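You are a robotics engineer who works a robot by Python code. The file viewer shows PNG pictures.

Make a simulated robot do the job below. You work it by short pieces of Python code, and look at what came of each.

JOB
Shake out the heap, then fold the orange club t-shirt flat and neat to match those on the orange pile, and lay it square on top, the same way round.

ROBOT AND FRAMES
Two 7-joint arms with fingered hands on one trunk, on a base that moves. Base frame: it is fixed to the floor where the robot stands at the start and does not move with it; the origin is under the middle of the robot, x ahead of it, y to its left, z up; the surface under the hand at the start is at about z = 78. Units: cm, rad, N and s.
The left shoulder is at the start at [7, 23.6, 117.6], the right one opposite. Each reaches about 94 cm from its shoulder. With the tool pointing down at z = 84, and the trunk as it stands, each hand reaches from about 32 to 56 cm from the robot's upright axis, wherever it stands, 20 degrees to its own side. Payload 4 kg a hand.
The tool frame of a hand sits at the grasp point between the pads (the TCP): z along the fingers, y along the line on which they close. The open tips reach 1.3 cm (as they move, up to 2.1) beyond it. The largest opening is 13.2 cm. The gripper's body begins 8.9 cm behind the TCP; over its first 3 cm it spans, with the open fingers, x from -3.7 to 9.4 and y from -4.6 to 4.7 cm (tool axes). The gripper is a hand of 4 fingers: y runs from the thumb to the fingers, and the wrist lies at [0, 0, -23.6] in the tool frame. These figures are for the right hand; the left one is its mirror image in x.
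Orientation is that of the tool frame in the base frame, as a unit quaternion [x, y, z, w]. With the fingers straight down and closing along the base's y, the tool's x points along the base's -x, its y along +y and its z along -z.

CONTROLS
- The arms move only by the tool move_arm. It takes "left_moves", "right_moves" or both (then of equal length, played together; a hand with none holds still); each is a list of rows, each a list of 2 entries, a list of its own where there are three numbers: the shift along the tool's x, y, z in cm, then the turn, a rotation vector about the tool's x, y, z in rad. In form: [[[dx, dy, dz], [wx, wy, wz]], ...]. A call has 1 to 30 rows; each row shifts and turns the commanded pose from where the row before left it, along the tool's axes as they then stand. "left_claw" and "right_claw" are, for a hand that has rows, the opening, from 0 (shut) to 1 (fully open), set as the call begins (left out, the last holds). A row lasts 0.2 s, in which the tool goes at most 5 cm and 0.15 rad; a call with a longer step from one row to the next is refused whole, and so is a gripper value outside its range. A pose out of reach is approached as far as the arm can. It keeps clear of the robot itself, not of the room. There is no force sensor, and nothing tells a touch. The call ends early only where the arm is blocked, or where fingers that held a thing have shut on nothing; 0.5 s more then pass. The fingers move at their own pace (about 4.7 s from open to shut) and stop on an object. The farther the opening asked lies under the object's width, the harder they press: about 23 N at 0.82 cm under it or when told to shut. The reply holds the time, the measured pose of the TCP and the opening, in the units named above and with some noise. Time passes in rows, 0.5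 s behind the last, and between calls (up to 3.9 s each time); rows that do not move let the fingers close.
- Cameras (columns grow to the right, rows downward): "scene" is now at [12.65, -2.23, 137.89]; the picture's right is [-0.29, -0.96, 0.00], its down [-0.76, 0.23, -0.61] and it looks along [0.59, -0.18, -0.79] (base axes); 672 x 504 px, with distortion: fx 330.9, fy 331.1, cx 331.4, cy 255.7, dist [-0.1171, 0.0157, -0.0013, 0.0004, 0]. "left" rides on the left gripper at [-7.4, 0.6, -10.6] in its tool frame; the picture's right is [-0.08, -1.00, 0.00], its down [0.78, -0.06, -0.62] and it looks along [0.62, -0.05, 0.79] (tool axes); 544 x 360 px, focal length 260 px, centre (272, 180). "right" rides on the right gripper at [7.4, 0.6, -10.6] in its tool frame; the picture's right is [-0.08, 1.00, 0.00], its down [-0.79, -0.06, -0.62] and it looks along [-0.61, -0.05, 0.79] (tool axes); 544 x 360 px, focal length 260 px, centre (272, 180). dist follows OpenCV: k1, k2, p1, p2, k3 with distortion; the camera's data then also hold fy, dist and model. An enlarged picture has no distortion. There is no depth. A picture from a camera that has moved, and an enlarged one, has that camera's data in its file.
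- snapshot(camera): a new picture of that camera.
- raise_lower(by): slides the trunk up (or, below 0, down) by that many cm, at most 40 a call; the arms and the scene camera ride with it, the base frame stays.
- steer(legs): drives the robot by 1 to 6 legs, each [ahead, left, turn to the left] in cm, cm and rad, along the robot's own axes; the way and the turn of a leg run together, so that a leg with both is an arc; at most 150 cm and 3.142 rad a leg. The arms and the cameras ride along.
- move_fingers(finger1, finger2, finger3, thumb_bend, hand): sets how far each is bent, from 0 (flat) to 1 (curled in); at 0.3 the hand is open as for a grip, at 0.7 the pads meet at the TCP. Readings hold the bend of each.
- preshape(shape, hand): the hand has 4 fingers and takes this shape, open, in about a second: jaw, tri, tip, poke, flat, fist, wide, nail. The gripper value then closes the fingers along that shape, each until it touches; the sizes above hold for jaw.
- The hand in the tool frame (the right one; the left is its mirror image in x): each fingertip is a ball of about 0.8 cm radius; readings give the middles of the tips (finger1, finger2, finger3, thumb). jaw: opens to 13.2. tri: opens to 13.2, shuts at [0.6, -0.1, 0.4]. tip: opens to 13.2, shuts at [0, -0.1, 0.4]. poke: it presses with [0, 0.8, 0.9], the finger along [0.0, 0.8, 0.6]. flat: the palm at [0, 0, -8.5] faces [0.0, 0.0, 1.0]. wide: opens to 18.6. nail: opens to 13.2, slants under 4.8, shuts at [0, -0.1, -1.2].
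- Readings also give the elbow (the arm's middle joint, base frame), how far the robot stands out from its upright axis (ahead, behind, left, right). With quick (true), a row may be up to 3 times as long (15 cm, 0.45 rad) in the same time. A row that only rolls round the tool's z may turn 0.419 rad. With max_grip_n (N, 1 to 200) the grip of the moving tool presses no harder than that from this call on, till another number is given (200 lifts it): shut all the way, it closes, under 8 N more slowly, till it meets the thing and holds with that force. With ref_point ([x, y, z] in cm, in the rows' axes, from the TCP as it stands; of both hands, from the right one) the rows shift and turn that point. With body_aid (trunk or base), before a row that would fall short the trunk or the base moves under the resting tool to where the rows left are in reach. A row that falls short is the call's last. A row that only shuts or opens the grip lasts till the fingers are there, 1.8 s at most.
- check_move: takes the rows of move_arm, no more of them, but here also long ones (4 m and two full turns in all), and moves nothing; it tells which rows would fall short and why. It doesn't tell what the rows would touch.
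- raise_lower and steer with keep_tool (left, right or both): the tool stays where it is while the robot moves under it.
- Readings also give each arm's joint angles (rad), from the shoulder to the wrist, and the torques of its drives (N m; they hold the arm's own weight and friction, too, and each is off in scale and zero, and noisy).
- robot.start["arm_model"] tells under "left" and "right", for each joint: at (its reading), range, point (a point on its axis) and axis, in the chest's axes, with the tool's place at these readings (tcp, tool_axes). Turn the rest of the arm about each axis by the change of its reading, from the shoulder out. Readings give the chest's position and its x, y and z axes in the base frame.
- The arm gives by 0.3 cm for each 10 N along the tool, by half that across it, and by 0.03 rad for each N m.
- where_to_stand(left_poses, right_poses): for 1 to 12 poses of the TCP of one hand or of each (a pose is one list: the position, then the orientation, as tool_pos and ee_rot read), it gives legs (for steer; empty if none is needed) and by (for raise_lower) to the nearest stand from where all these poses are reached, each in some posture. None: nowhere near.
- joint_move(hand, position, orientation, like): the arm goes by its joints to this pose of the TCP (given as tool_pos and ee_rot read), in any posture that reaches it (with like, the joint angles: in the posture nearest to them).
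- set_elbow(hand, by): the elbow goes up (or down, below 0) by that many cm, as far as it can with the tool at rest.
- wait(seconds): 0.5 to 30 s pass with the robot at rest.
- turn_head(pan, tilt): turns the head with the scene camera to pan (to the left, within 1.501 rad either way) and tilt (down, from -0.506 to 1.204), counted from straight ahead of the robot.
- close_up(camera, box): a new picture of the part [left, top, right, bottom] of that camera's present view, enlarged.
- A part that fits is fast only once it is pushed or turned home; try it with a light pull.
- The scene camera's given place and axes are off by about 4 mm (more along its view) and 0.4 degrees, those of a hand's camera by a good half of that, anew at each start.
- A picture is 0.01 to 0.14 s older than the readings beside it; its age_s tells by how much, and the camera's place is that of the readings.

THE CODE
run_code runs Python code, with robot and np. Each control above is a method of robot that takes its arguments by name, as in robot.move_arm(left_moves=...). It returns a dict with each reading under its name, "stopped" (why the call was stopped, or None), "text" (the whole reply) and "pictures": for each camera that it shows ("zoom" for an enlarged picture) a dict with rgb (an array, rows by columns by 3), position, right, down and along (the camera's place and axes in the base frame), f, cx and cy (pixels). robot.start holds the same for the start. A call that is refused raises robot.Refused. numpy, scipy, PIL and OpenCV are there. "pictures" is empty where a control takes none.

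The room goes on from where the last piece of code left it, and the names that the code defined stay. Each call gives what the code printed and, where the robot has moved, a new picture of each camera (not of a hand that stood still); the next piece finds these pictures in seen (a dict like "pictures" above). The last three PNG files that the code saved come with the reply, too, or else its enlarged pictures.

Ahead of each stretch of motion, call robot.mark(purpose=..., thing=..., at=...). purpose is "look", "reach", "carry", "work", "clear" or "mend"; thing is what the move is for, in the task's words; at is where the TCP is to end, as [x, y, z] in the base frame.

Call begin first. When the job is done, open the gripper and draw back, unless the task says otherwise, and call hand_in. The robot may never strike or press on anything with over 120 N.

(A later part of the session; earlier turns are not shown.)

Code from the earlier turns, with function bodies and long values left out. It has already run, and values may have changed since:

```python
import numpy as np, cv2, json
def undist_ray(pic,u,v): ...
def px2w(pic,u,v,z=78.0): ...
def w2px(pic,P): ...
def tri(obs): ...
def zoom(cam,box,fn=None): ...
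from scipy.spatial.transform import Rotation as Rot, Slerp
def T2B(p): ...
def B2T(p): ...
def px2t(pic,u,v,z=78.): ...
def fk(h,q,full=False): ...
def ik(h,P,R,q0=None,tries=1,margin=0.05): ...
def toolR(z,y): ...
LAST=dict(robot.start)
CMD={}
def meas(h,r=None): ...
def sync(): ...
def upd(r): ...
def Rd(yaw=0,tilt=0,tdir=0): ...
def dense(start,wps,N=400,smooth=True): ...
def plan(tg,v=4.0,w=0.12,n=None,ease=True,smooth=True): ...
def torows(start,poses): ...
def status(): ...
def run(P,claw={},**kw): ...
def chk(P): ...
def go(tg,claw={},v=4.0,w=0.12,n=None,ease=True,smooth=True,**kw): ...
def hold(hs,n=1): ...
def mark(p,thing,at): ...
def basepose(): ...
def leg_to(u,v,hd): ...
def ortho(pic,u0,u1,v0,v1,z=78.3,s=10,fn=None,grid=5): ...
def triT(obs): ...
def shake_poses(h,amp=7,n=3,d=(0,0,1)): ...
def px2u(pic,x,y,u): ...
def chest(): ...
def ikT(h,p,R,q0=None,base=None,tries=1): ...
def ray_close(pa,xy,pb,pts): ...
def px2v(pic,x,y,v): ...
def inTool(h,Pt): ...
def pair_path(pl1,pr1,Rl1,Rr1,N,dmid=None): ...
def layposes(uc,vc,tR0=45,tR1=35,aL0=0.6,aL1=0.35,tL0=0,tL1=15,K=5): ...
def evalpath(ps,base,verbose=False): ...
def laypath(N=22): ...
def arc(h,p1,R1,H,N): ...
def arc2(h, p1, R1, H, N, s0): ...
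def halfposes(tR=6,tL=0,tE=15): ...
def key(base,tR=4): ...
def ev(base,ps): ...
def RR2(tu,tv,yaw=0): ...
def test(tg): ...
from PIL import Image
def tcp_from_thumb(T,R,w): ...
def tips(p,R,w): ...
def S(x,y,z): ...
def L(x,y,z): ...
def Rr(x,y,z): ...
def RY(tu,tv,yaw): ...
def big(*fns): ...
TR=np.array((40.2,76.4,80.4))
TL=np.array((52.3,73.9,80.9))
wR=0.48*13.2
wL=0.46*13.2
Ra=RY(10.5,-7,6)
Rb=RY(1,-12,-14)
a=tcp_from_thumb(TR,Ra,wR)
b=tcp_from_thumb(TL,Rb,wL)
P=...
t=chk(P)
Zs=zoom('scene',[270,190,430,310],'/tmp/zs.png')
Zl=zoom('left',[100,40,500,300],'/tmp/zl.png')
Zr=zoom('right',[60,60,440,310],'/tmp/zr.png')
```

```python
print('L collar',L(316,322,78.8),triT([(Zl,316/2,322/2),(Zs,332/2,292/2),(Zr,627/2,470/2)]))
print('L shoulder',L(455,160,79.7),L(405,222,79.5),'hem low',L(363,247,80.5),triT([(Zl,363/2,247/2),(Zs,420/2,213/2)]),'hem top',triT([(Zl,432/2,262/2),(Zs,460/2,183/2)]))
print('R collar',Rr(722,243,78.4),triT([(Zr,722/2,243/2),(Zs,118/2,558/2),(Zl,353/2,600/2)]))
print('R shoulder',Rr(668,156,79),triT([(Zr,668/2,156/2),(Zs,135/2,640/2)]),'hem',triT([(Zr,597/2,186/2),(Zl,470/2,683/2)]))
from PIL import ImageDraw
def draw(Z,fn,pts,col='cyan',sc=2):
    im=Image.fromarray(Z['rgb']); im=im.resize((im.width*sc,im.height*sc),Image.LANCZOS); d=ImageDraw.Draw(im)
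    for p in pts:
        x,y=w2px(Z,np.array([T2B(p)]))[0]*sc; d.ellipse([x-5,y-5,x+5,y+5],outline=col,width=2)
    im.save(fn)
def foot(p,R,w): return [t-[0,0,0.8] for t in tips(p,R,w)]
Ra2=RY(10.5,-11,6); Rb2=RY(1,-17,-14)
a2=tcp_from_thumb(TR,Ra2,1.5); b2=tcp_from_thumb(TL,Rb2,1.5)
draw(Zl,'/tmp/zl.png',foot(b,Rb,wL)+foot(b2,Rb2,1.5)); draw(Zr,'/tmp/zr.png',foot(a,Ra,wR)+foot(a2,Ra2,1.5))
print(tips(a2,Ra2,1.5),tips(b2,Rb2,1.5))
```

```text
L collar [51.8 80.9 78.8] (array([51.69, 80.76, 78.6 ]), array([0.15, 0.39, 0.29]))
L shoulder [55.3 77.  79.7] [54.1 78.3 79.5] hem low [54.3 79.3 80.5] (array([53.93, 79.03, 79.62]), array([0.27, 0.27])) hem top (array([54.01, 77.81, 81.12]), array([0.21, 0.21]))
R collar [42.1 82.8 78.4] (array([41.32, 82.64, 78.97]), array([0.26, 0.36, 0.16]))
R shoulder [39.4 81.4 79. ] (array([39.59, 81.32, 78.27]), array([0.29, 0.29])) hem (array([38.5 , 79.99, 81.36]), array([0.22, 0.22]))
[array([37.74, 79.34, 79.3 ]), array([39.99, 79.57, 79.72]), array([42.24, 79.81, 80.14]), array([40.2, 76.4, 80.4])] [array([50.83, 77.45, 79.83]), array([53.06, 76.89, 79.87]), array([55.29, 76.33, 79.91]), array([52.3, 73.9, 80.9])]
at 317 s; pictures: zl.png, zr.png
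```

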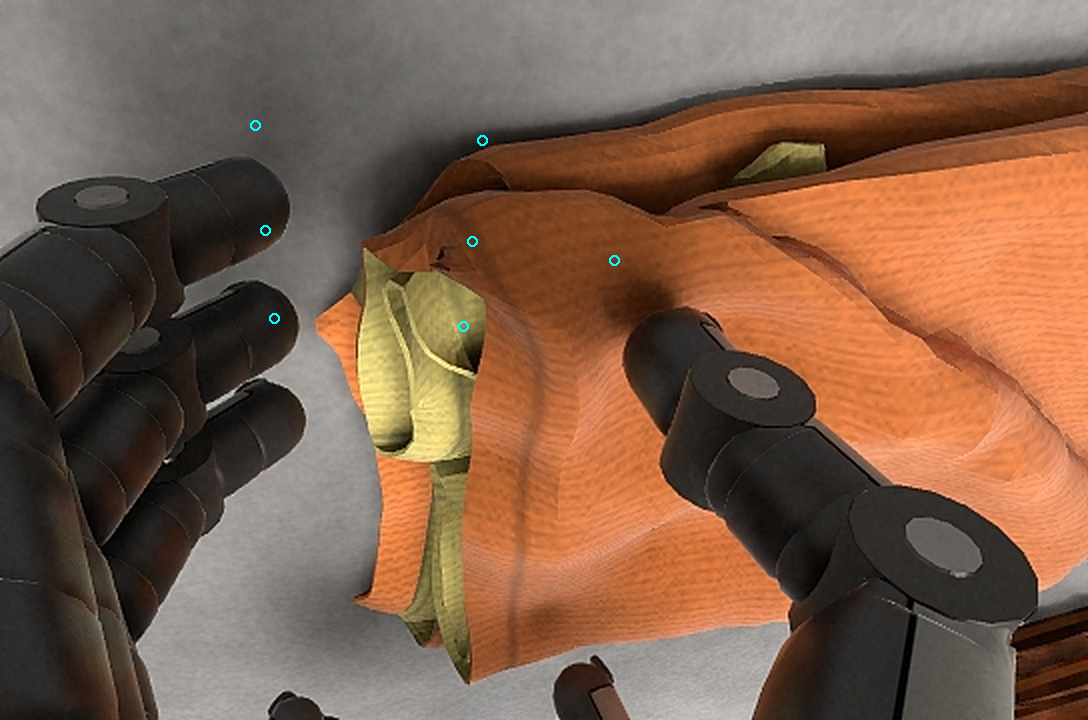

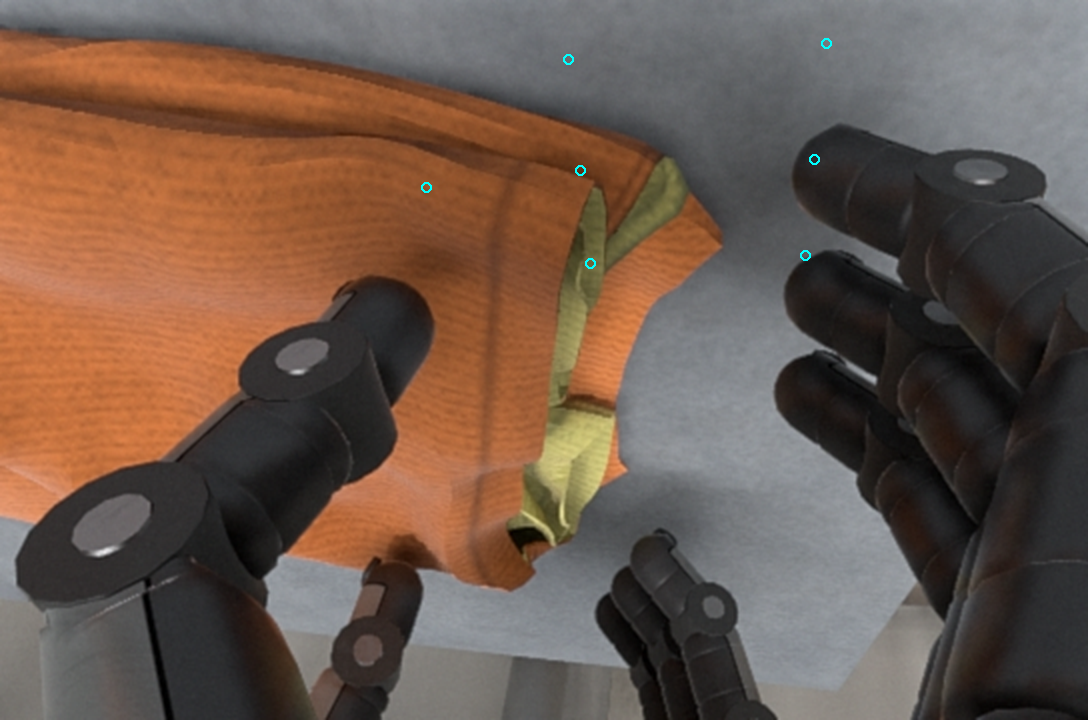

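```python
TR=np.array((40.6,76.4,80.5)); TL=np.array((52.4,74.0,81.0))
Ra=RY(10.5,-9,5); Rb=RY(1,-12,-14)
a=tcp_from_thumb(TR,Ra,wR); b=tcp_from_thumb(TL,Rb,wL)
Ra2=RY(10.5,-13,5); Rb2=RY(1,-19,-14)
a2=tcp_from_thumb(TR-[0,0,0.3],Ra2,1.6); b2=tcp_from_thumb(TL-[0,0,0.35],Rb2,1.6)
print(tips(a,Ra,wR),tips(b,Rb,wL)); print(tips(a2,Ra2,1.6),tips(b2,Rb2,1.6))
t=test({'right':[((a+CMD['right'][0])/2,Ra),(a,Ra),((a+a2)/2,RY(10.5,-11,5)),(a2,Ra2),(a2+[0,-1,5],Ra)],'left':[((b+CMD['left'][0])/2,Rb),(b,Rb),((b+b2)/2,RY(1,-15.5,-14)),(b2,Rb2),(b2+[0,-1,5],Rb)]}); print(t)
P=plan({'right':[(a,Ra)],'left':[(b,Rb)]},v=0.9,w=0.06)
t2=chk(P); print(len(P['left']),t2[:200])
if t.startswith('every') and t2.startswith('every'):
    run(P); status()
    print({k:LAST[k] for k in LAST if 'finger' in k})
```

```text
[array([37.89, 84.17, 78.78]), array([40.14, 84.37, 79.2 ]), array([42.4 , 84.57, 79.62]), array([40.6, 76.4, 80.5])] [array([52.04, 81.96, 79.26]), array([54.28, 81.4 , 79.3 ]), array([56.51, 80.84, 79.34]), array([52.4, 74. , 81. ])]
[array([38.21, 79.45, 78.97]), array([40.47, 79.65, 79.39]), array([42.72, 79.85, 79.81]), array([40.6, 76.4, 80.2])] [array([50.95, 77.6 , 79.44]), array([53.18, 77.04, 79.48]), array([55.41, 76.49, 79.52]), array([52.4 , 74.  , 80.65])]
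left hand would fall short: row 1, 2, 3, 4 (row 1: the arm would meet the other arm; short by 1.3 cm and 0.0 rad; another posture of the arm reaches the last pose; with body_aid the robot looks for a place from which the rows are in reach)
right hand would fall short: row 5 (row 5: the arm would meet the other arm; short by 3.4 cm and 0.052 rad; the last pose is in reach with the trunk moved by 5.0 cm; with body_aid the robot looks for a place from which the rows are in reach)
6 every row is in reach
left fingertips at the last pose, as now bent (base frame): [[81.3, 54.9, 79.2], [79.0, 55.0, 79.1], [76.7, 55.0, 79.1], [78.9, 47.3, 80.8]]
right fingertips at the last pose, as
at 317 s; pictures: scene
```

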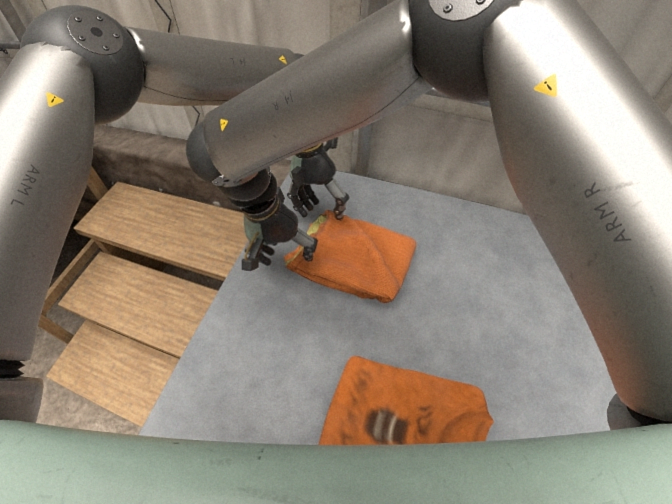

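```python
def closing(T0,T1,ang0,ang1,w0,w1,N=8,extra=3):
    out=[]
    for i in range(1,N+1):
        s=i/N; R=RY(*(np.array(ang0)*(1-s)+np.array(ang1)*s)); w=w0+(w1-w0)*s
        out.append((tcp_from_thumb(np.array(T0)*(1-s)+np.array(T1)*s,R,w),R))
    return out+[out[-1]]*extra
def line(c0,c1,N):
    sl=Slerp([0,1],Rot.from_matrix([c0[1],c1[1]])); return [(np.array(c0[0])*(1-s)+np.array(c1[0])*s,sl(s).as_matrix()) for s in np.linspace(0,1,N+1)[1:]]
for tuR,tvR0,tvR1,tuL in [(10.5,-9,-13,1),(12,-8,-12,1),(13,-9,-13,2),(10.5,-7,-11,3)]:
    Ra=RY(tuR,tvR0,5); a=tcp_from_thumb(TR,Ra,wR); Rb=RY(tuL,-12,-14); b=tcp_from_thumb(TL,Rb,wL)
    cr=closing(TR,TR-[0,0,.3],(tuR,tvR0,5),(tuR,tvR1,5),wR,1.8,extra=0); cl=closing(TL,TL-[0,0,.35],(tuL,-12,-14),(tuL,-19,-14),wL,1.8,extra=0)
    Pp={'right':line(CMD['right'],(a,Ra),5)+cr+line(cr[-1],(cr[-1][0]+[0,-1,5],RY(tuR+2,-5,5)),5),'left':line(CMD['left'],(b,Rb),5)+cl+line(cl[-1],(cl[-1][0]+[0,-1,5],RY(tuL,-11,-14)),5)}
    print('both',tuR,tvR0,tvR1,tuL,chk(Pp)[:150].split('\n')[0])
for tuR,tvR0,tvR1 in [(3,-9,-16),(5,-9,-16),(5,-9,-13),(7,-9,-14)]:
    Ra=RY(tuR,tvR0,5); a=tcp_from_thumb(TR,Ra,wR)
    cr=closing(TR,TR-[0,0,.3],(tuR,tvR0,5),(tuR,tvR1,5),wR,1.8,extra=0)
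    Pp={'right':line(CMD['right'],(a,Ra),5)+cr}
    print('right first',tuR,tvR0,tvR1,chk(Pp)[:150].split('\n')[0])
```

```text
both 10.5 -9 -13 1 left hand would fall short: row 1, 2, 3, 4, 5 (row 1: the arm would meet the other arm; short by 0.5 cm and 0.0 rad; another posture of the arm reache
both 12 -8 -12 1 every row is in reach
both 13 -9 -13 2 every row is in reach
both 10.5 -7 -11 3 left hand would fall short: row 1, 2, 3, 4, 5 (row 1: the arm would meet the other arm; short by 0.4 cm and 0.0 rad; another posture of the arm reache
right first 3 -9 -16 right hand would fall short: row 2, 3, 4, 5 (row 2: the arm would meet the robot's body; short by 0.5 cm and 0.017 rad; the last pose is in reach with
right first 5 -9 -16 right hand would fall short: row 4, 5 (row 4: the arm would meet the robot's body; short by 0.5 cm and 0.017 rad; another posture of the arm reaches t
right first 5 -9 -13 right hand would fall short: row 4, 5 (row 4: the arm would meet the robot's body; short by 0.5 cm and 0.017 rad; another posture of the arm reaches t
right first 7 -9 -14 every row is in reach
at 317 s; pictures: scene
```

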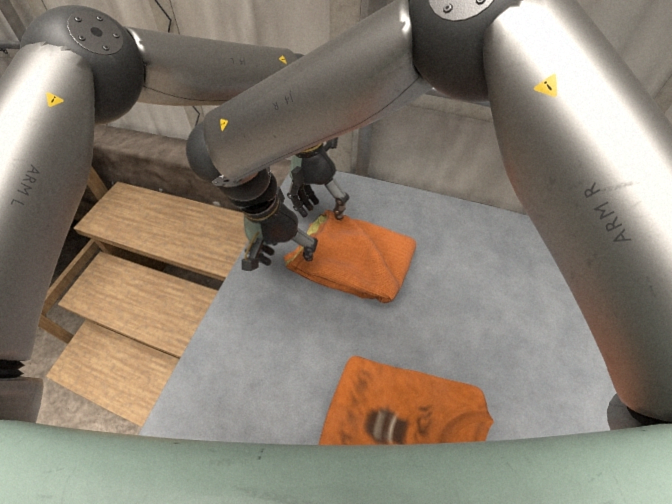

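```python
TR=np.array((40.6,76.4,80.4)); TL=np.array((52.4,74.0,81.0))
Ra=RY(12,-8,5); a=tcp_from_thumb(TR,Ra,wR); Rb=RY(1,-12,-14); b=tcp_from_thumb(TL,Rb,wL)
P={'right':line(CMD['right'],(a,Ra),5),'left':line(CMD['left'],(b,Rb),5)}
t=chk(P); print(t[:100]); assert t.startswith('every')
run(P); status()
print({k:LAST[k] for k in LAST if 'finger' in k})
Zs=zoom('scene',[270,190,430,310],'/tmp/zs.png'); big('zs')
```

```text
every row is in reach
left fingertips at the last pose, as now bent (base frame): [[81.4, 54.9, 79.2
left T [53.22 77.94 80.97] err [-0.16  0.05  0.39] ang 0.010 grip 5.98 q [1.899, -0.017, -2.51, 1.152, -0.564, 0.784, -2.279]
right T [40.15 80.68 80.44] err [-0.12  0.13  0.18] ang 0.005 grip 6.26 q [1.916, -0.34, -2.192, 1.367, -1.114, 0.318, 1.929]
t 319.0 chest [ -5.83  56.25 115.67] stopped None
{'left_fingertips': [[-2.38, 3.79, 0.46], [0.01, 3.78, 0.49], [2.23, 3.8, 0.51], [-0.01, -4.02, 0.45]], 'right_fingertips': [[2.34, 3.85, 0.54], [0.04, 3.89, 0.47], [-2.31, 3.78, 0.48], [-0.06, -4.1, 0.46]]}
at 319 s; pictures: scene, right, left, zs.png
```

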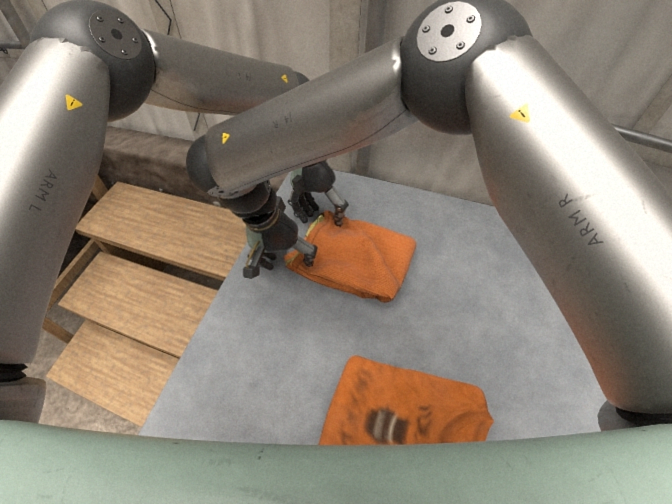

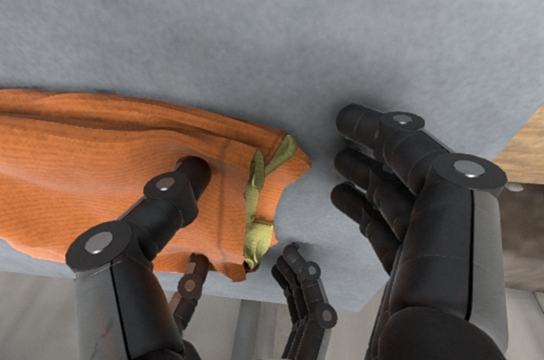

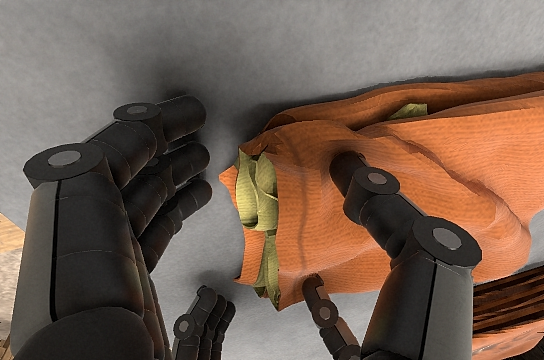

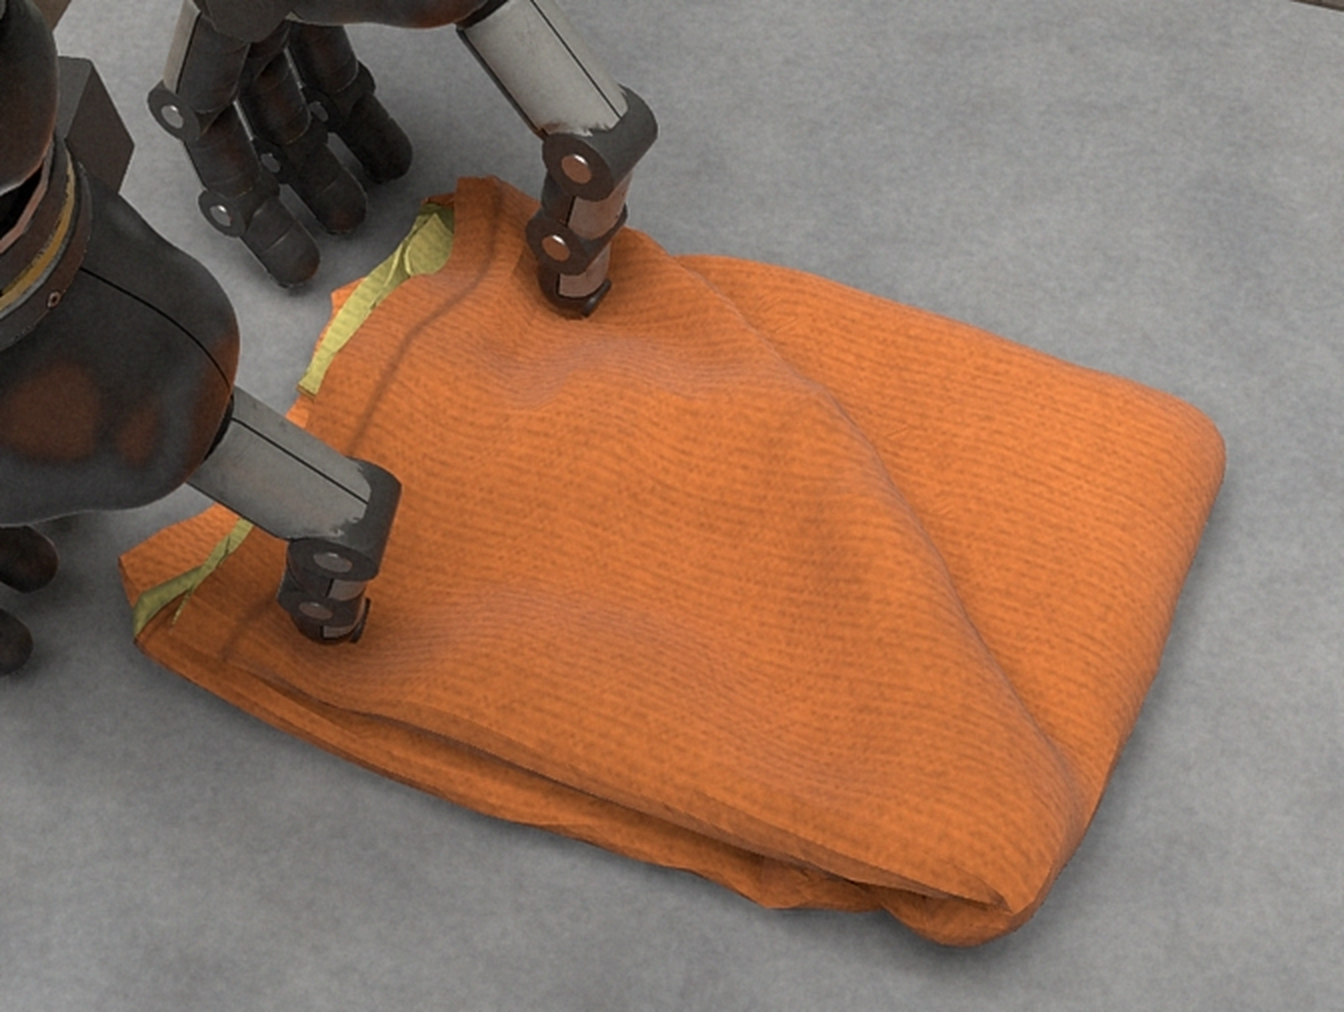

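```python
Zr=zoom('right',[170,205,350,325],'/tmp/zr.png'); Zs2=zoom('scene',[285,195,355,245],'/tmp/zs.png'); Zl=zoom('left',[160,230,360,360],'/tmp/zl.png'); big('zr','zl')
print([k for k in LAST]); print(LAST.get('left_joint torques'))
```

```text
['stopped', 'text', 'time', 'left_tool_pos', 'left_ee_rot', 'left_grip_width', 'left_shape', 'left_bend', 'left_fingertips', 'left_joint angles', 'left_joint torques', 'left_elbow', 'right_tool_pos', 'right_ee_rot', 'right_grip_width', 'right_shape', 'right_bend', 'right_fingertips', 'right_joint angles', 'right_joint torques', 'right_elbow', 'trunk travel left (down, up)', 'robot x, y, heading', 'stands out', 'chest position', 'chest axes', 'head pan, tilt', 'pictures', 'arm_model', "right joints allow a turn about the tool's z of", "left joints allow a turn about the tool's z of", 'left hand out of reach, approached as far as the arm can']
[23.67, 2.68, 4.2, -5.06, 0.41, -0.07, 0.05]
at 319 s; pictures: zs.png, zr.png, zl.png
```

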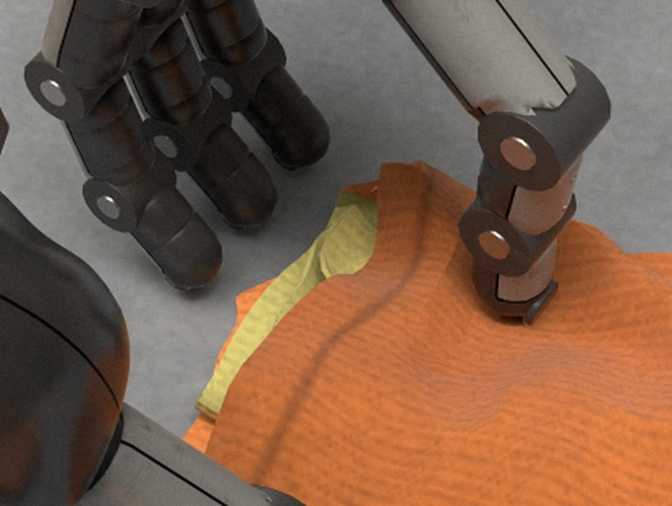

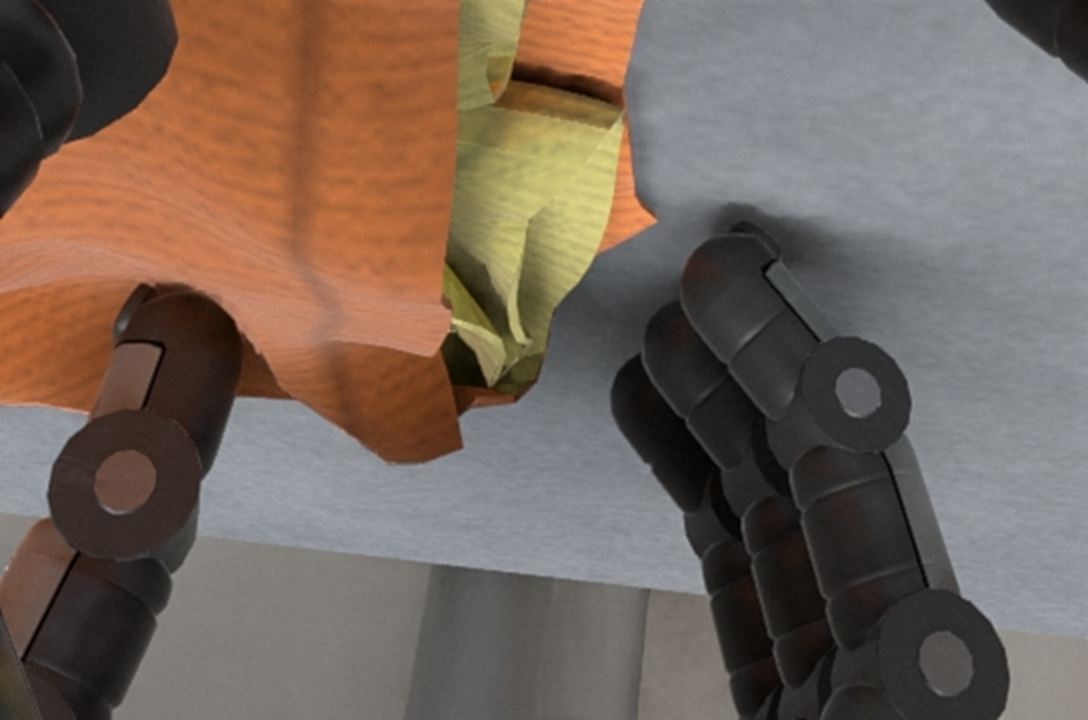

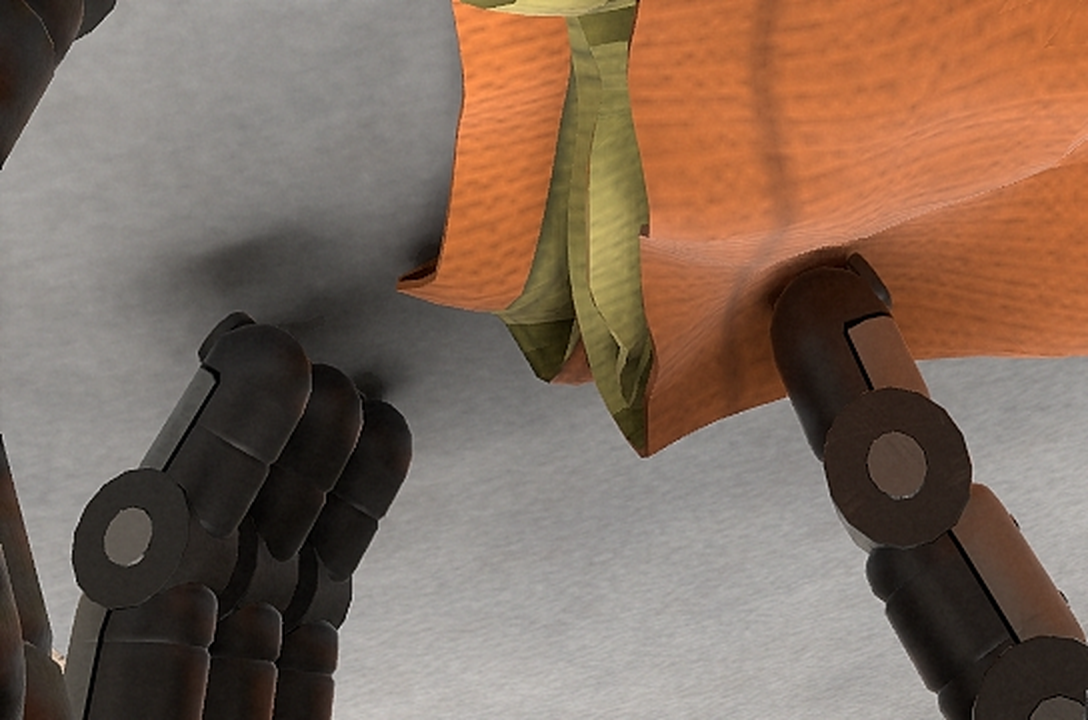

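```python
def closing2(T,zt0,zt1,zlow0,zlow1,tu0,tu1,yaw,w0,w1,N=8):
    out=[]
    for i in range(1,N+1):
        s=i/N; w=w0+(w1-w0)*s; tu=tu0+(tu1-tu0)*min(1,s*2.5); zt=zt0+(zt1-zt0)*s; zl=zlow0+(zlow1-zlow0)*s
        best=None
        for tv in np.arange(-24,0,0.1):
            R=RY(tu,tv,yaw); p=tcp_from_thumb((T[0],T[1],zt),R,w)
            e=abs(min((p+R@np.array([x,w/2+0.78,0.5]))[2] for x in(-2.3,2.3))-zl)
            if best is None or e<best[0]: best=(e,p,R,tv)
        out.append((best[1],best[2]))
    print('tv end %.1f'%best[3]); return out
cl=closing2(TL,81.3,80.75,79.62,79.72,1,1,-14,wL,1.7)
for tu1 in (7,8,9,10,12):
    cr=closing2(TR,80.4,80.05,78.8,78.95,12,tu1,5,wR,1.9)
    print(tu1,chk({'right':cr,'left':cl})[:150].split('\n')[0], tips(*cr[3],4.1))
```

```text
tv end -15.3
tv end -11.9
7 every row is in reach [array([37.95, 81.95, 78.87]), array([40.23, 82.15, 79.15]), array([42.5 , 82.35, 79.43]), array([40.6 , 76.41, 80.22])]
tv end -11.3
8 every row is in reach [array([37.97, 81.96, 78.88]), array([40.24, 82.16, 79.2 ]), array([42.51, 82.36, 79.52]), array([40.6 , 76.41, 80.22])]
tv end -10.7
9 every row is in reach [array([37.99, 81.97, 78.87]), array([40.25, 82.16, 79.23]), array([42.52, 82.36, 79.59]), array([40.6 , 76.41, 80.22])]
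tv end -10.1
10 every row is in reach [array([38.01, 81.98, 78.88]), array([40.26, 82.17, 79.28]), array([42.52, 82.37, 79.68]), array([40.6 , 76.41, 80.22])]
tv end -9.0
12 every row is in reach [array([38.04, 81.99, 78.88]), array([40.28, 82.19, 79.36]), array([42.52, 82.38, 79.84]), array([40.6 , 76.41, 80.22])]
at 319 s; pictures: scene
```

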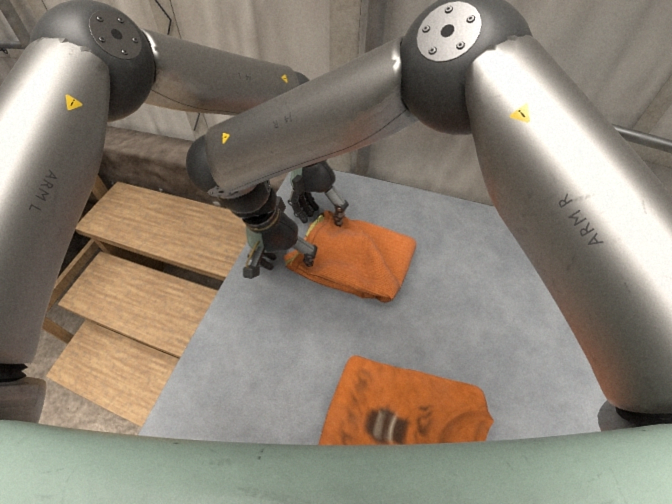

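```python
for tu1 in (3,4,5,6,7):
    cr=closing2(TR,80.4,80.05,78.82,78.97,12,tu1,5,wR,1.9)
    t=chk({'right':cr,'left':cl}); print(tu1,t[:100].split('\n')[0])
    if t.startswith('every'): break
w5R=wR+(1.9-wR)*5/8; w5L=wL+(1.7-wL)*5/8; print(w5R,w5L)
mark('reach','shoulder corners of the folded t-shirt',cl[-1][0])
run({'right':cr[:5],'left':cl[:5]},claw={'right':w5R/13.2,'left':w5L/13.2},max_grip_n=12); status()
print({k:LAST[k] for k in LAST if 'finger' in k})
Zs=zoom('scene',[270,190,430,310],'/tmp/zs.png'); Zr=zoom('right',[130,100,400,330],'/tmp/zr.png'); Zl=zoom('left',[130,80,420,340],'/tmp/zl.png'); big('zr','zl')
```

```text
tv end -14.0
3 every row is in reach
3.5634999999999994 3.3395
!! time: 320.1
left_tool_pos: [79.03, 51.3, 81.05]
left_ee_rot: [0.009, 0.995, -0.103, 0.006]
left_grip_width: 4.22
left_shape: jaw
left_bend: [0.58, 0.58, 0.58, 0.57]
left_fingertips: [[-2.31, 2.88, 0.52], [-0.07, 2.76, 0.47], [2.37, 2.81, 0.46], [-0.05, -3.05, 0.33]]
left_joint angles: [1.902, -0.016, -2.508, 1.155, -0.565, 0.784, -2.279]
left_joint torques: [24.64, 2.65, 4.21, -4.86, 0.38, -0.11, 0.06]
left_elbow: [49.7, 56.0, 124.6]
right_tool_pos: [65.64, 51.14, 80.43]
right_ee_rot: [-0.144, 0.982, -0.051, 0.11]
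right_grip_width: 4.56
right_shape: jaw
right_bend: [0.56, 0.56, 0.57, 0.56]
right_fingertips: [[2.28, 3.13, 0.44], [0.0, 3.07, 0.5], [-2.4, 3.07, 0.48], [-0.04, -3.21, 0.28]]
right_joint angles: [1.916, -0.339, -2.19, 1.367, -1.114, 0.318, 1.929]
right_joint torques: [16.32, 4.15, 6.06, -3.52, -0.5, 0.0, -0.21]
right_elbow: [62.99, 28.09, 124.79]
left joints allow a turn about the tool's z of: [0.698, -0.175]
right joints allow a turn about the tool's z of: [0.0, -0.524]
trunk travel left (down, up): [-63.6, 30.4]
robot x, y, heading: [26.0, 17.03, 0.542]
stands out: [74.0, 29.0, 30.0, 31.0]
chest position: [26.2, 17.22, 115.65]
chest axes: [[0.857, 0.5154, -0.0043], [-0.5154, 0.857, -0.0006], [0.0033, 0.0027, 1.0]]
head pan, tilt: [0.0, 0.948]
stopped in row 2 (left hand): the arm was blocked (arm near the other arm); the commanded pose is now the measured one
Traceback (most recent call last):
  File "code150", line 7, in <module>
    run({'right':cr[:5],'left':cl[:5]},claw={'right':w5R/13.2,'left':w5L/13.2},max_grip_n=12); status()
    ~~~^^^^^^^^^^^^^^^^^^^^^^^^^^^^^^^^^^^^^^^^^^^^^^^^^^^^^^^^^^^^^^^^^^^^^^^^^^^^^^^^^^^^^^
  File "code9", line 71, in run
    raise RuntimeError('move stopped')
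RuntimeError: move stopped
at 320 s; pictures: scene, right, left
```

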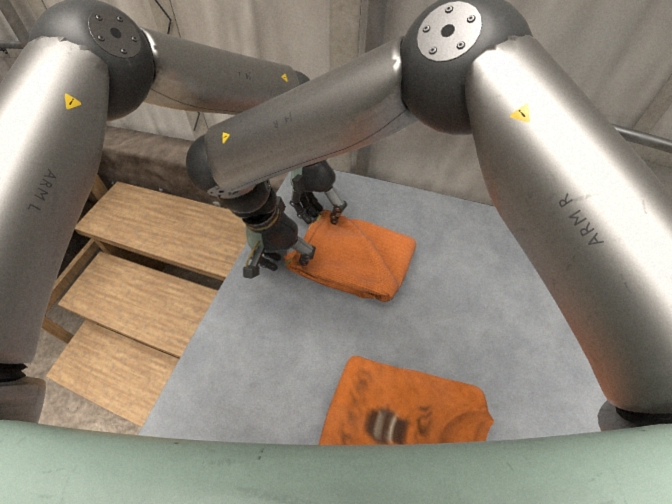

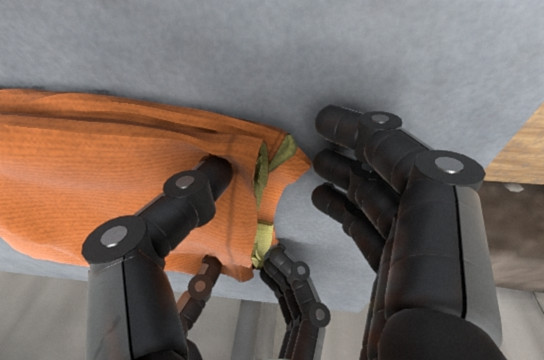

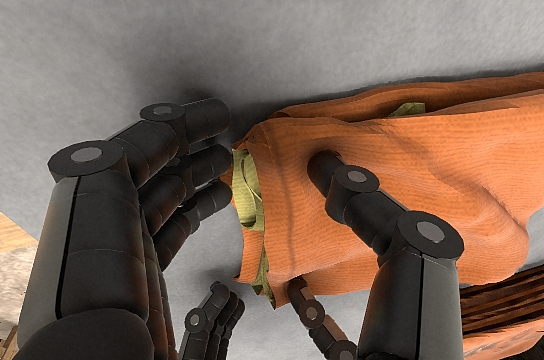

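```python
r=robot.snapshot(camera='scene'); upd(r); print(LAST['left_grip_width'],LAST['right_grip_width'],LAST['time'])
sync(); status()
for h in('left','right'): print(h,tips(*CMD[h],LAST[h+'_grip_width']))
```

```text
4.22 4.56 320.1
left T [53.26 77.9  81.05] err [0. 0. 0.] ang 0.000 grip 4.22 q [1.902, -0.016, -2.508, 1.155, -0.565, 0.784, -2.279]
right T [40.16 80.68 80.43] err [0. 0. 0.] ang 0.000 grip 4.56 q [1.916, -0.339, -2.19, 1.367, -1.114, 0.318, 1.929]
t 320.1 chest [ -5.77  56.27 115.65] stopped None
left [array([51.68, 81.09, 79.94]), array([53.92, 80.54, 79.97]), array([56.15, 80.  , 80.  ]), array([52.52, 74.88, 81.27])]
right [array([37.85, 83.47, 79.08]), array([40.1 , 83.65, 79.54]), array([42.34, 83.84, 80.  ]), array([40.43, 77.42, 80.45])]
at 321 s; pictures: none, as the robot has not moved
```

```python
def closing3(T0,T1,zlow0,zlow1,tu,yaw,w0,w1,N):
    out=[]
    for i in range(1,N+1):
        s=i/N; w=w0+(w1-w0)*s; T=np.array(T0)*(1-s)+np.array(T1)*s; zl=zlow0+(zlow1-zlow0)*s
        best=None
        for tv in np.arange(-24,0,0.1):
            R=RY(tu,tv,yaw); p=tcp_from_thumb(T,R,w)
            e=abs(min((p+R@np.array([x,w/2+0.78,0.5]))[2] for x in(-2.3,2.3))-zl)
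            if best is None or e<best[0]: best=(e,p,R,tv)
        out.append((best[1],best[2])); print('%.1f'%best[3],end=' ')
    print(); return out
cl=closing3((52.52,74.88,81.15),(52.4,74.0,80.85),79.7,79.62,1,-14,4.22,2.5,4)
cr=closing3((40.43,77.42,80.25),(40.6,76.3,79.95),78.9,78.82,12.3,5,4.56,2.7,4)
Pp={'right':cr,'left':cl}
t=chk(Pp); print(t[:100].split('\n')[0]); assert t.startswith('every')
mark('reach','shoulder corners of the folded t-shirt',cl[-1][0])
run(Pp,claw={'right':2.7/13.2,'left':2.5/13.2},max_grip_n=12); status()
print({k:LAST[k] for k in LAST if 'finger' in k})
Zs=zoom('scene',[270,190,430,310],'/tmp/zs.png'); Zr=zoom('right',[130,100,400,330],'/tmp/zr.png'); Zl=zoom('left',[130,80,420,340],'/tmp/zl.png'); big('zr','zl')
```

```text
-13.3 -13.8 -14.4 -15.2 
-7.5 -7.5 -7.6 -7.6 
every row is in reach
left T [52.94 76.28 80.7 ] err [-0.    0.09  0.03] ang 0.004 grip 2.01 q [1.866, 0.005, -2.44, 1.134, -0.607, 0.791, -2.321]
right T [40.32 78.72 80.14] err [-0.05  0.08  0.08] ang 0.006 grip 2.82 q [1.894, -0.26, -2.142, 1.454, -1.154, 0.225, 1.925]
t 322.8 chest [ -5.8   56.29 115.58] stopped None
{'left_fingertips': [[-2.4, 1.59, 0.42], [-0.05, 1.65, 0.43], [2.2, 1.56, 0.43], [-0.01, -1.62, 0.1]], 'right_fingertips': [[2.28, 1.93, 0.65], [-0.02, 2.13, 0.47], [-2.28, 2.12, 0.54], [-0.08, -2.53, 0.45]]}
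at 324 s; pictures: scene, right, left, zs.png, zr.png, zl.png
```

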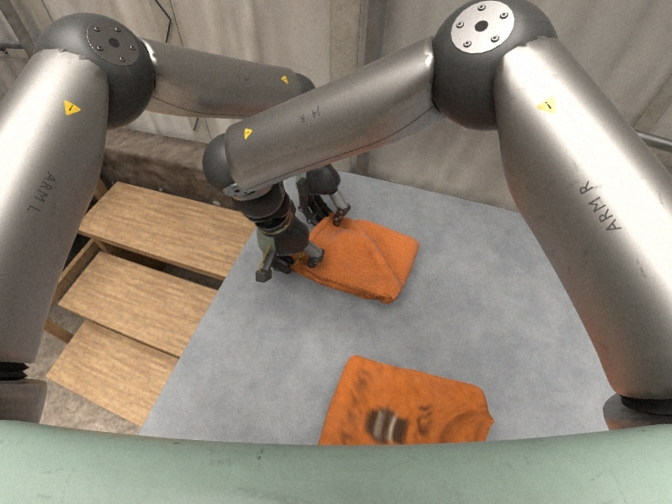

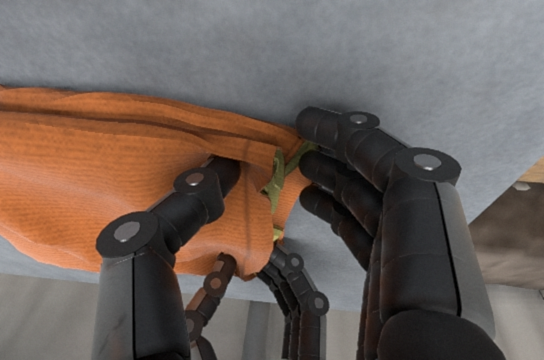

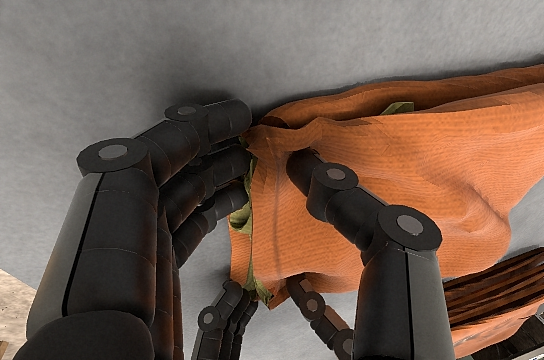

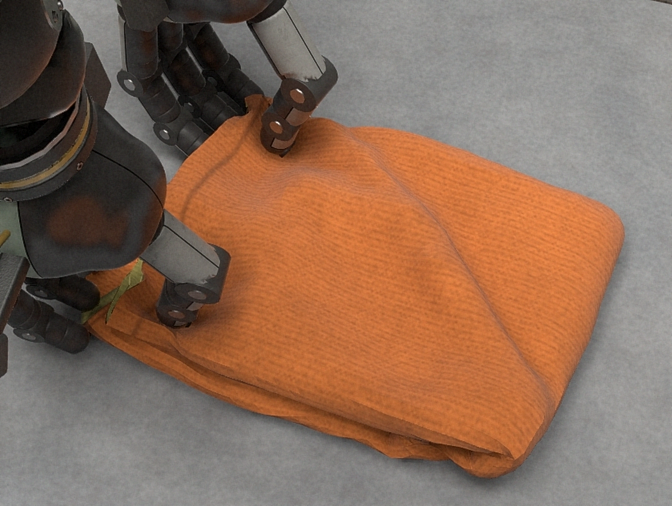

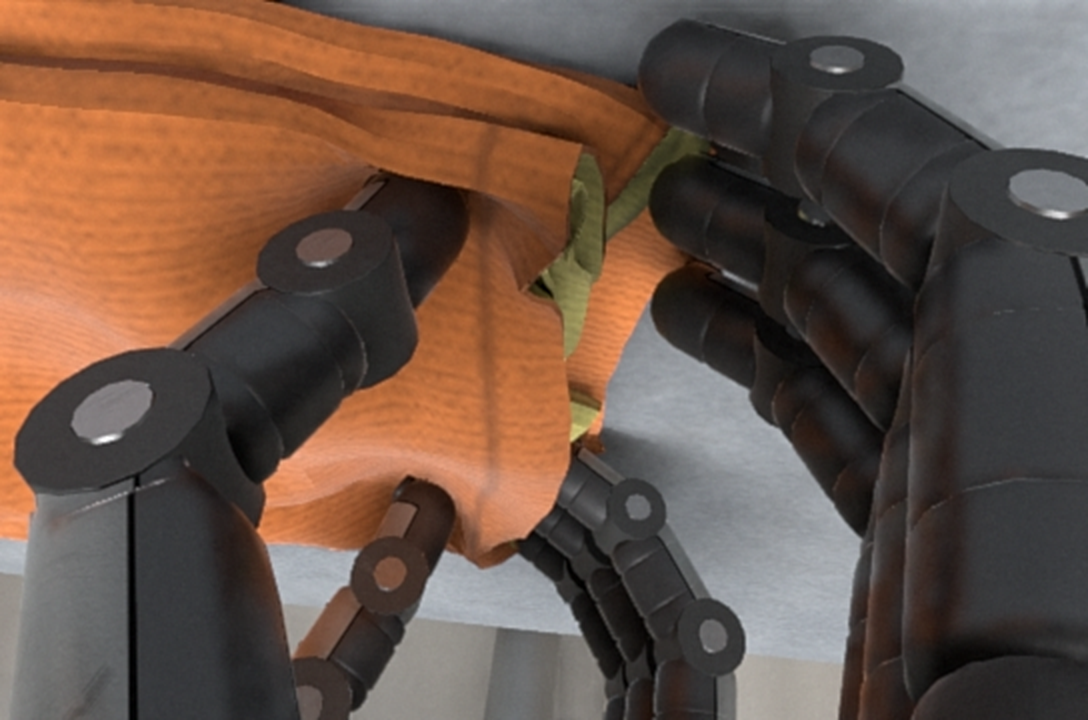

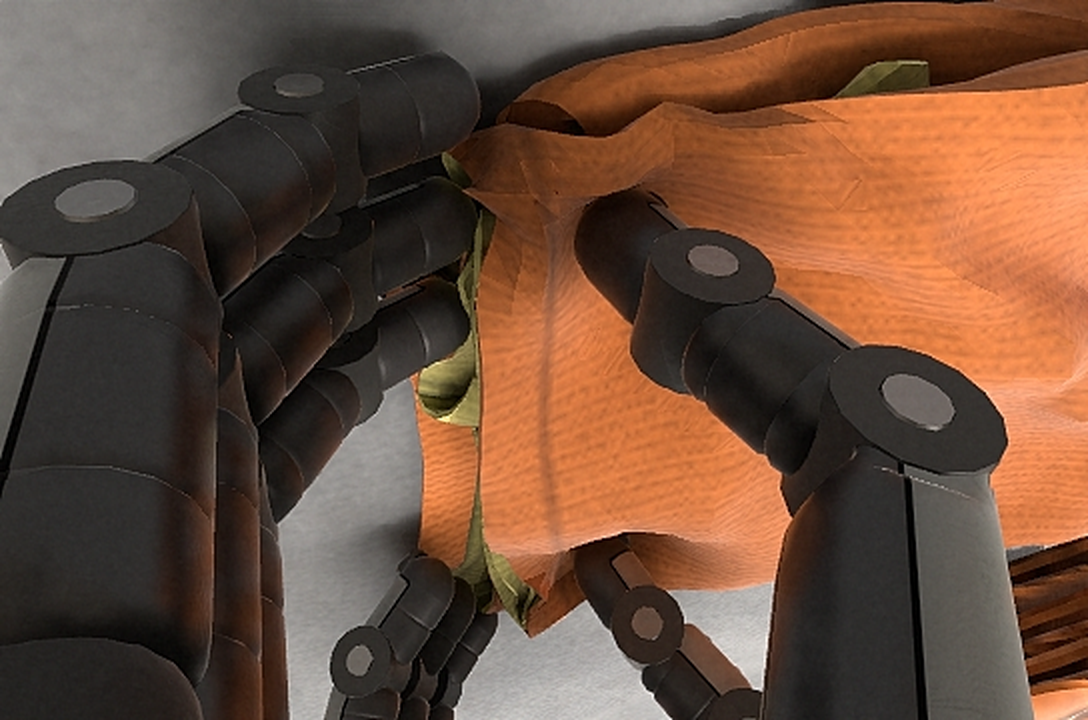

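```python
print('fold now',np.round(px2t(Zs,624,232,79.3),1),np.round(px2t(Zs,500,476,79),1))
cl=closing3((52.4,74.15,80.65),(52.4,74.1,80.45),79.65,79.7,1,-14,2.2,1.1,4)
cr=closing3((40.6,76.3,79.65),(40.6,76.3,79.5),78.82,78.85,12.3,5,2.7,1.1,4)
Pp={'right':cr+[cr[-1]]*3,'left':cl+[cl[-1]]*3}
t=chk(Pp); print(t[:100].split('\n')[0]); assert t.startswith('every')
run(Pp,claw={'right':0,'left':0},max_grip_n=12); status()
print({k:LAST[k] for k in LAST if 'finger' in k})
Zs=zoom('scene',[270,190,430,310],'/tmp/zs.png'); Zr=zoom('right',[130,100,400,330],'/tmp/zr.png'); Zl=zoom('left',[130,80,420,340],'/tmp/zl.png'); big('zr','zl')
```

```text
fold now [52.6 55.7 79.3] [37.  58.7 79. ]
-12.9 -12.9 -12.8 -12.8 
-3.2 -2.8 -2.3 -1.7 
every row is in reach
left T [52.76 75.68 80.62] err [-0.02  0.05  0.1 ] ang 0.003 grip 0.58 q [1.831, 0.012, -2.332, 1.124, -0.773, 0.71, -2.414]
right T [40.41 77.83 80.06] err [0.02 0.01 0.19] ang 0.003 grip 0.0 q [1.895, -0.147, -2.121, 1.592, -1.079, 0.119, 1.958]
t 325.4 chest [ -5.82  56.26 115.64] stopped None
{'left_fingertips': [[-2.28, 0.46, 0.29], [0.0, 1.14, 0.49], [2.28, 0.64, 0.32], [0.06, -0.75, 0.07]], 'right_fingertips': [[2.39, 0.15, 0.5], [-0.09, 0.58, 0.81], [-2.36, 0.08, 0.37], [0.07, -1.32, 0.34]]}
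at 327 s; pictures: scene, right, left, zs.png, zr.png, zl.png
```

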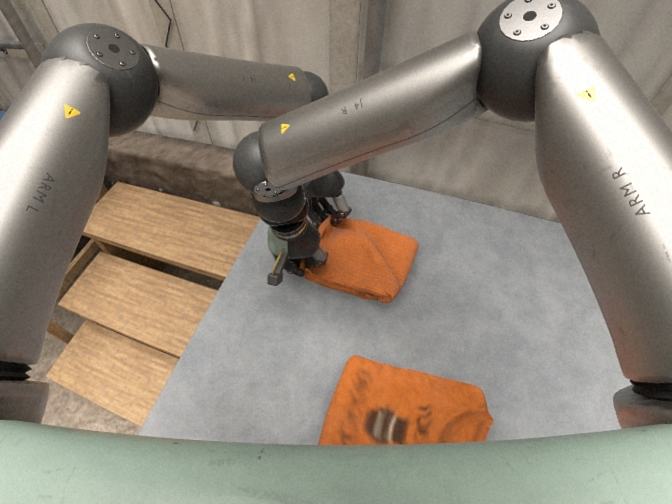

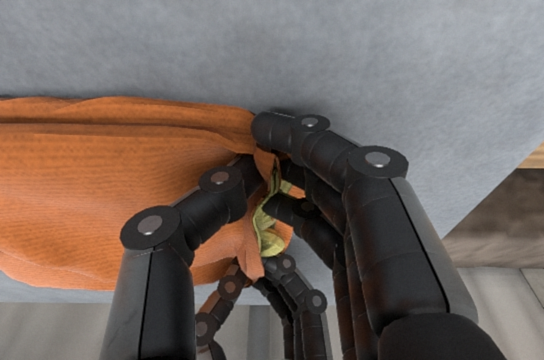

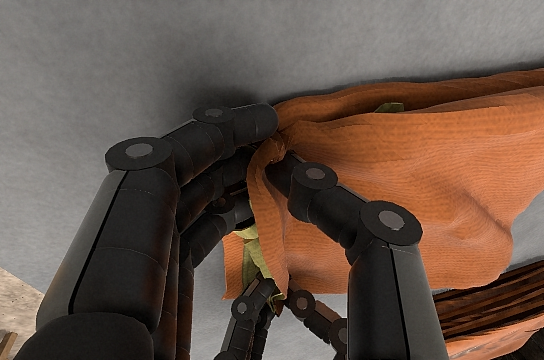

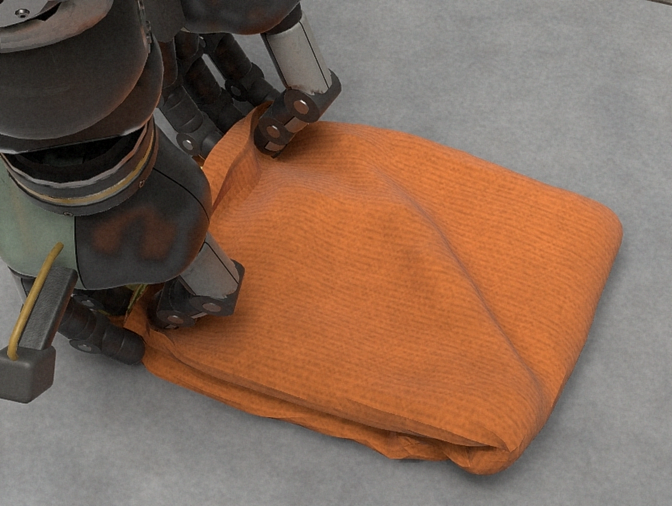

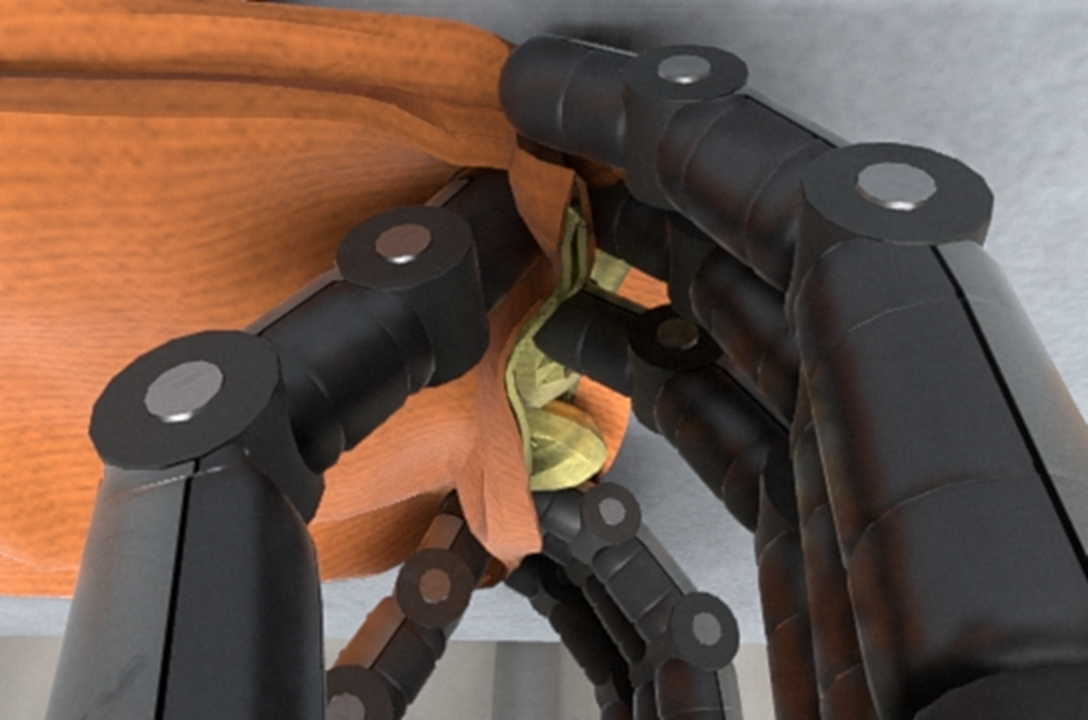

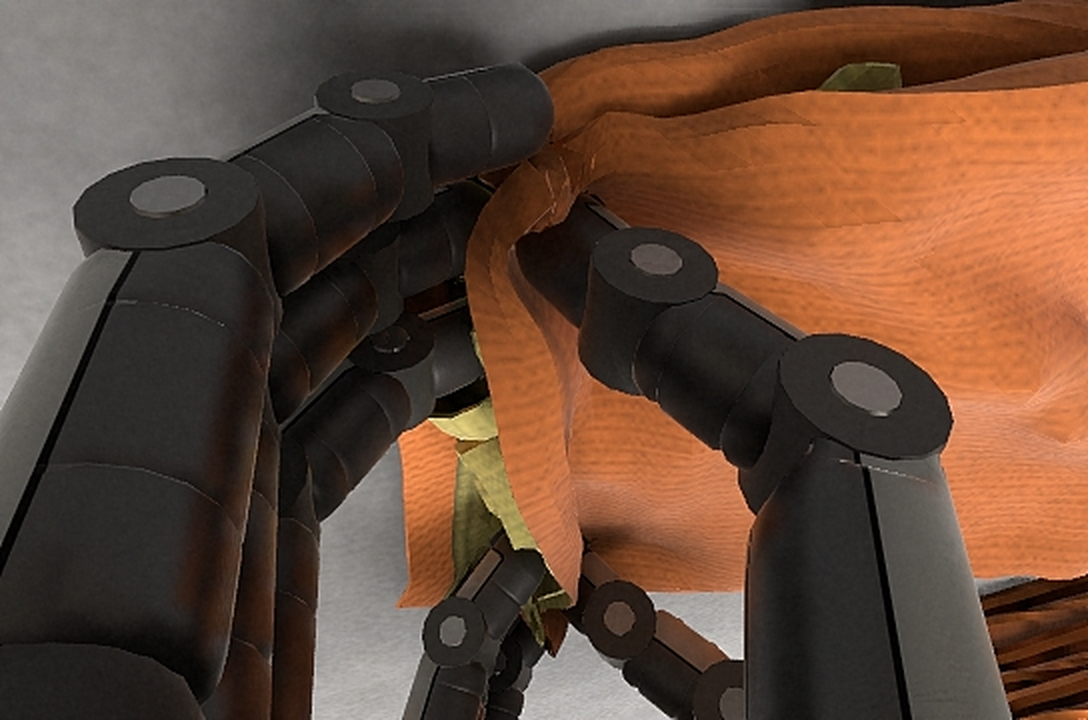

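```python
pl,Rl=CMD['left']; pr,Rr_=CMD['right']
Pp={'right':line(CMD['right'],(pr+[0,-0.3,3.2],RY(13,-3,5)),4),'left':line(CMD['left'],(pl+[0,-0.3,3.2],Rl),4)}
t=chk(Pp); print(t[:100].split('\n')[0]); assert t.startswith('every')
mark('carry','folded t-shirt',Pp['left'][-1][0])
run(Pp); status()
print({k:LAST[k] for k in LAST if 'finger' in k})
Zs=zoom('scene',[270,190,430,310],'/tmp/zs.png'); Zr=zoom('right',[130,60,400,330],'/tmp/zr.png'); Zl=zoom('left',[130,60,420,340],'/tmp/zl.png'); big('zr','zl')
```

```text
every row is in reach
left T [52.75 75.36 83.7 ] err [-0.03  0.03 -0.02] ang 0.003 grip 0.54 q [1.89, 0.019, -2.314, 1.154, -0.799, 0.74, -2.402]
right T [40.43 77.54 83.08] err [0.04 0.02 0.01] ang 0.006 grip 0.0 q [1.951, -0.134, -2.079, 1.618, -1.129, 0.155, 1.962]
t 328.6 chest [ -5.75  56.27 115.63] stopped None
{'left_fingertips': [[-2.25, 0.5, 0.38], [0.0, 1.14, 0.49], [2.3, 0.55, 0.31], [-0.03, -0.56, 0.05]], 'right_fingertips': [[2.27, -0.22, 0.3], [0.02, 0.74, 0.73], [-2.23, -0.2, 0.28], [0.06, -1.14, 0.3]]}
at 329 s; pictures: scene, right, left, zs.png, zr.png, zl.png
```

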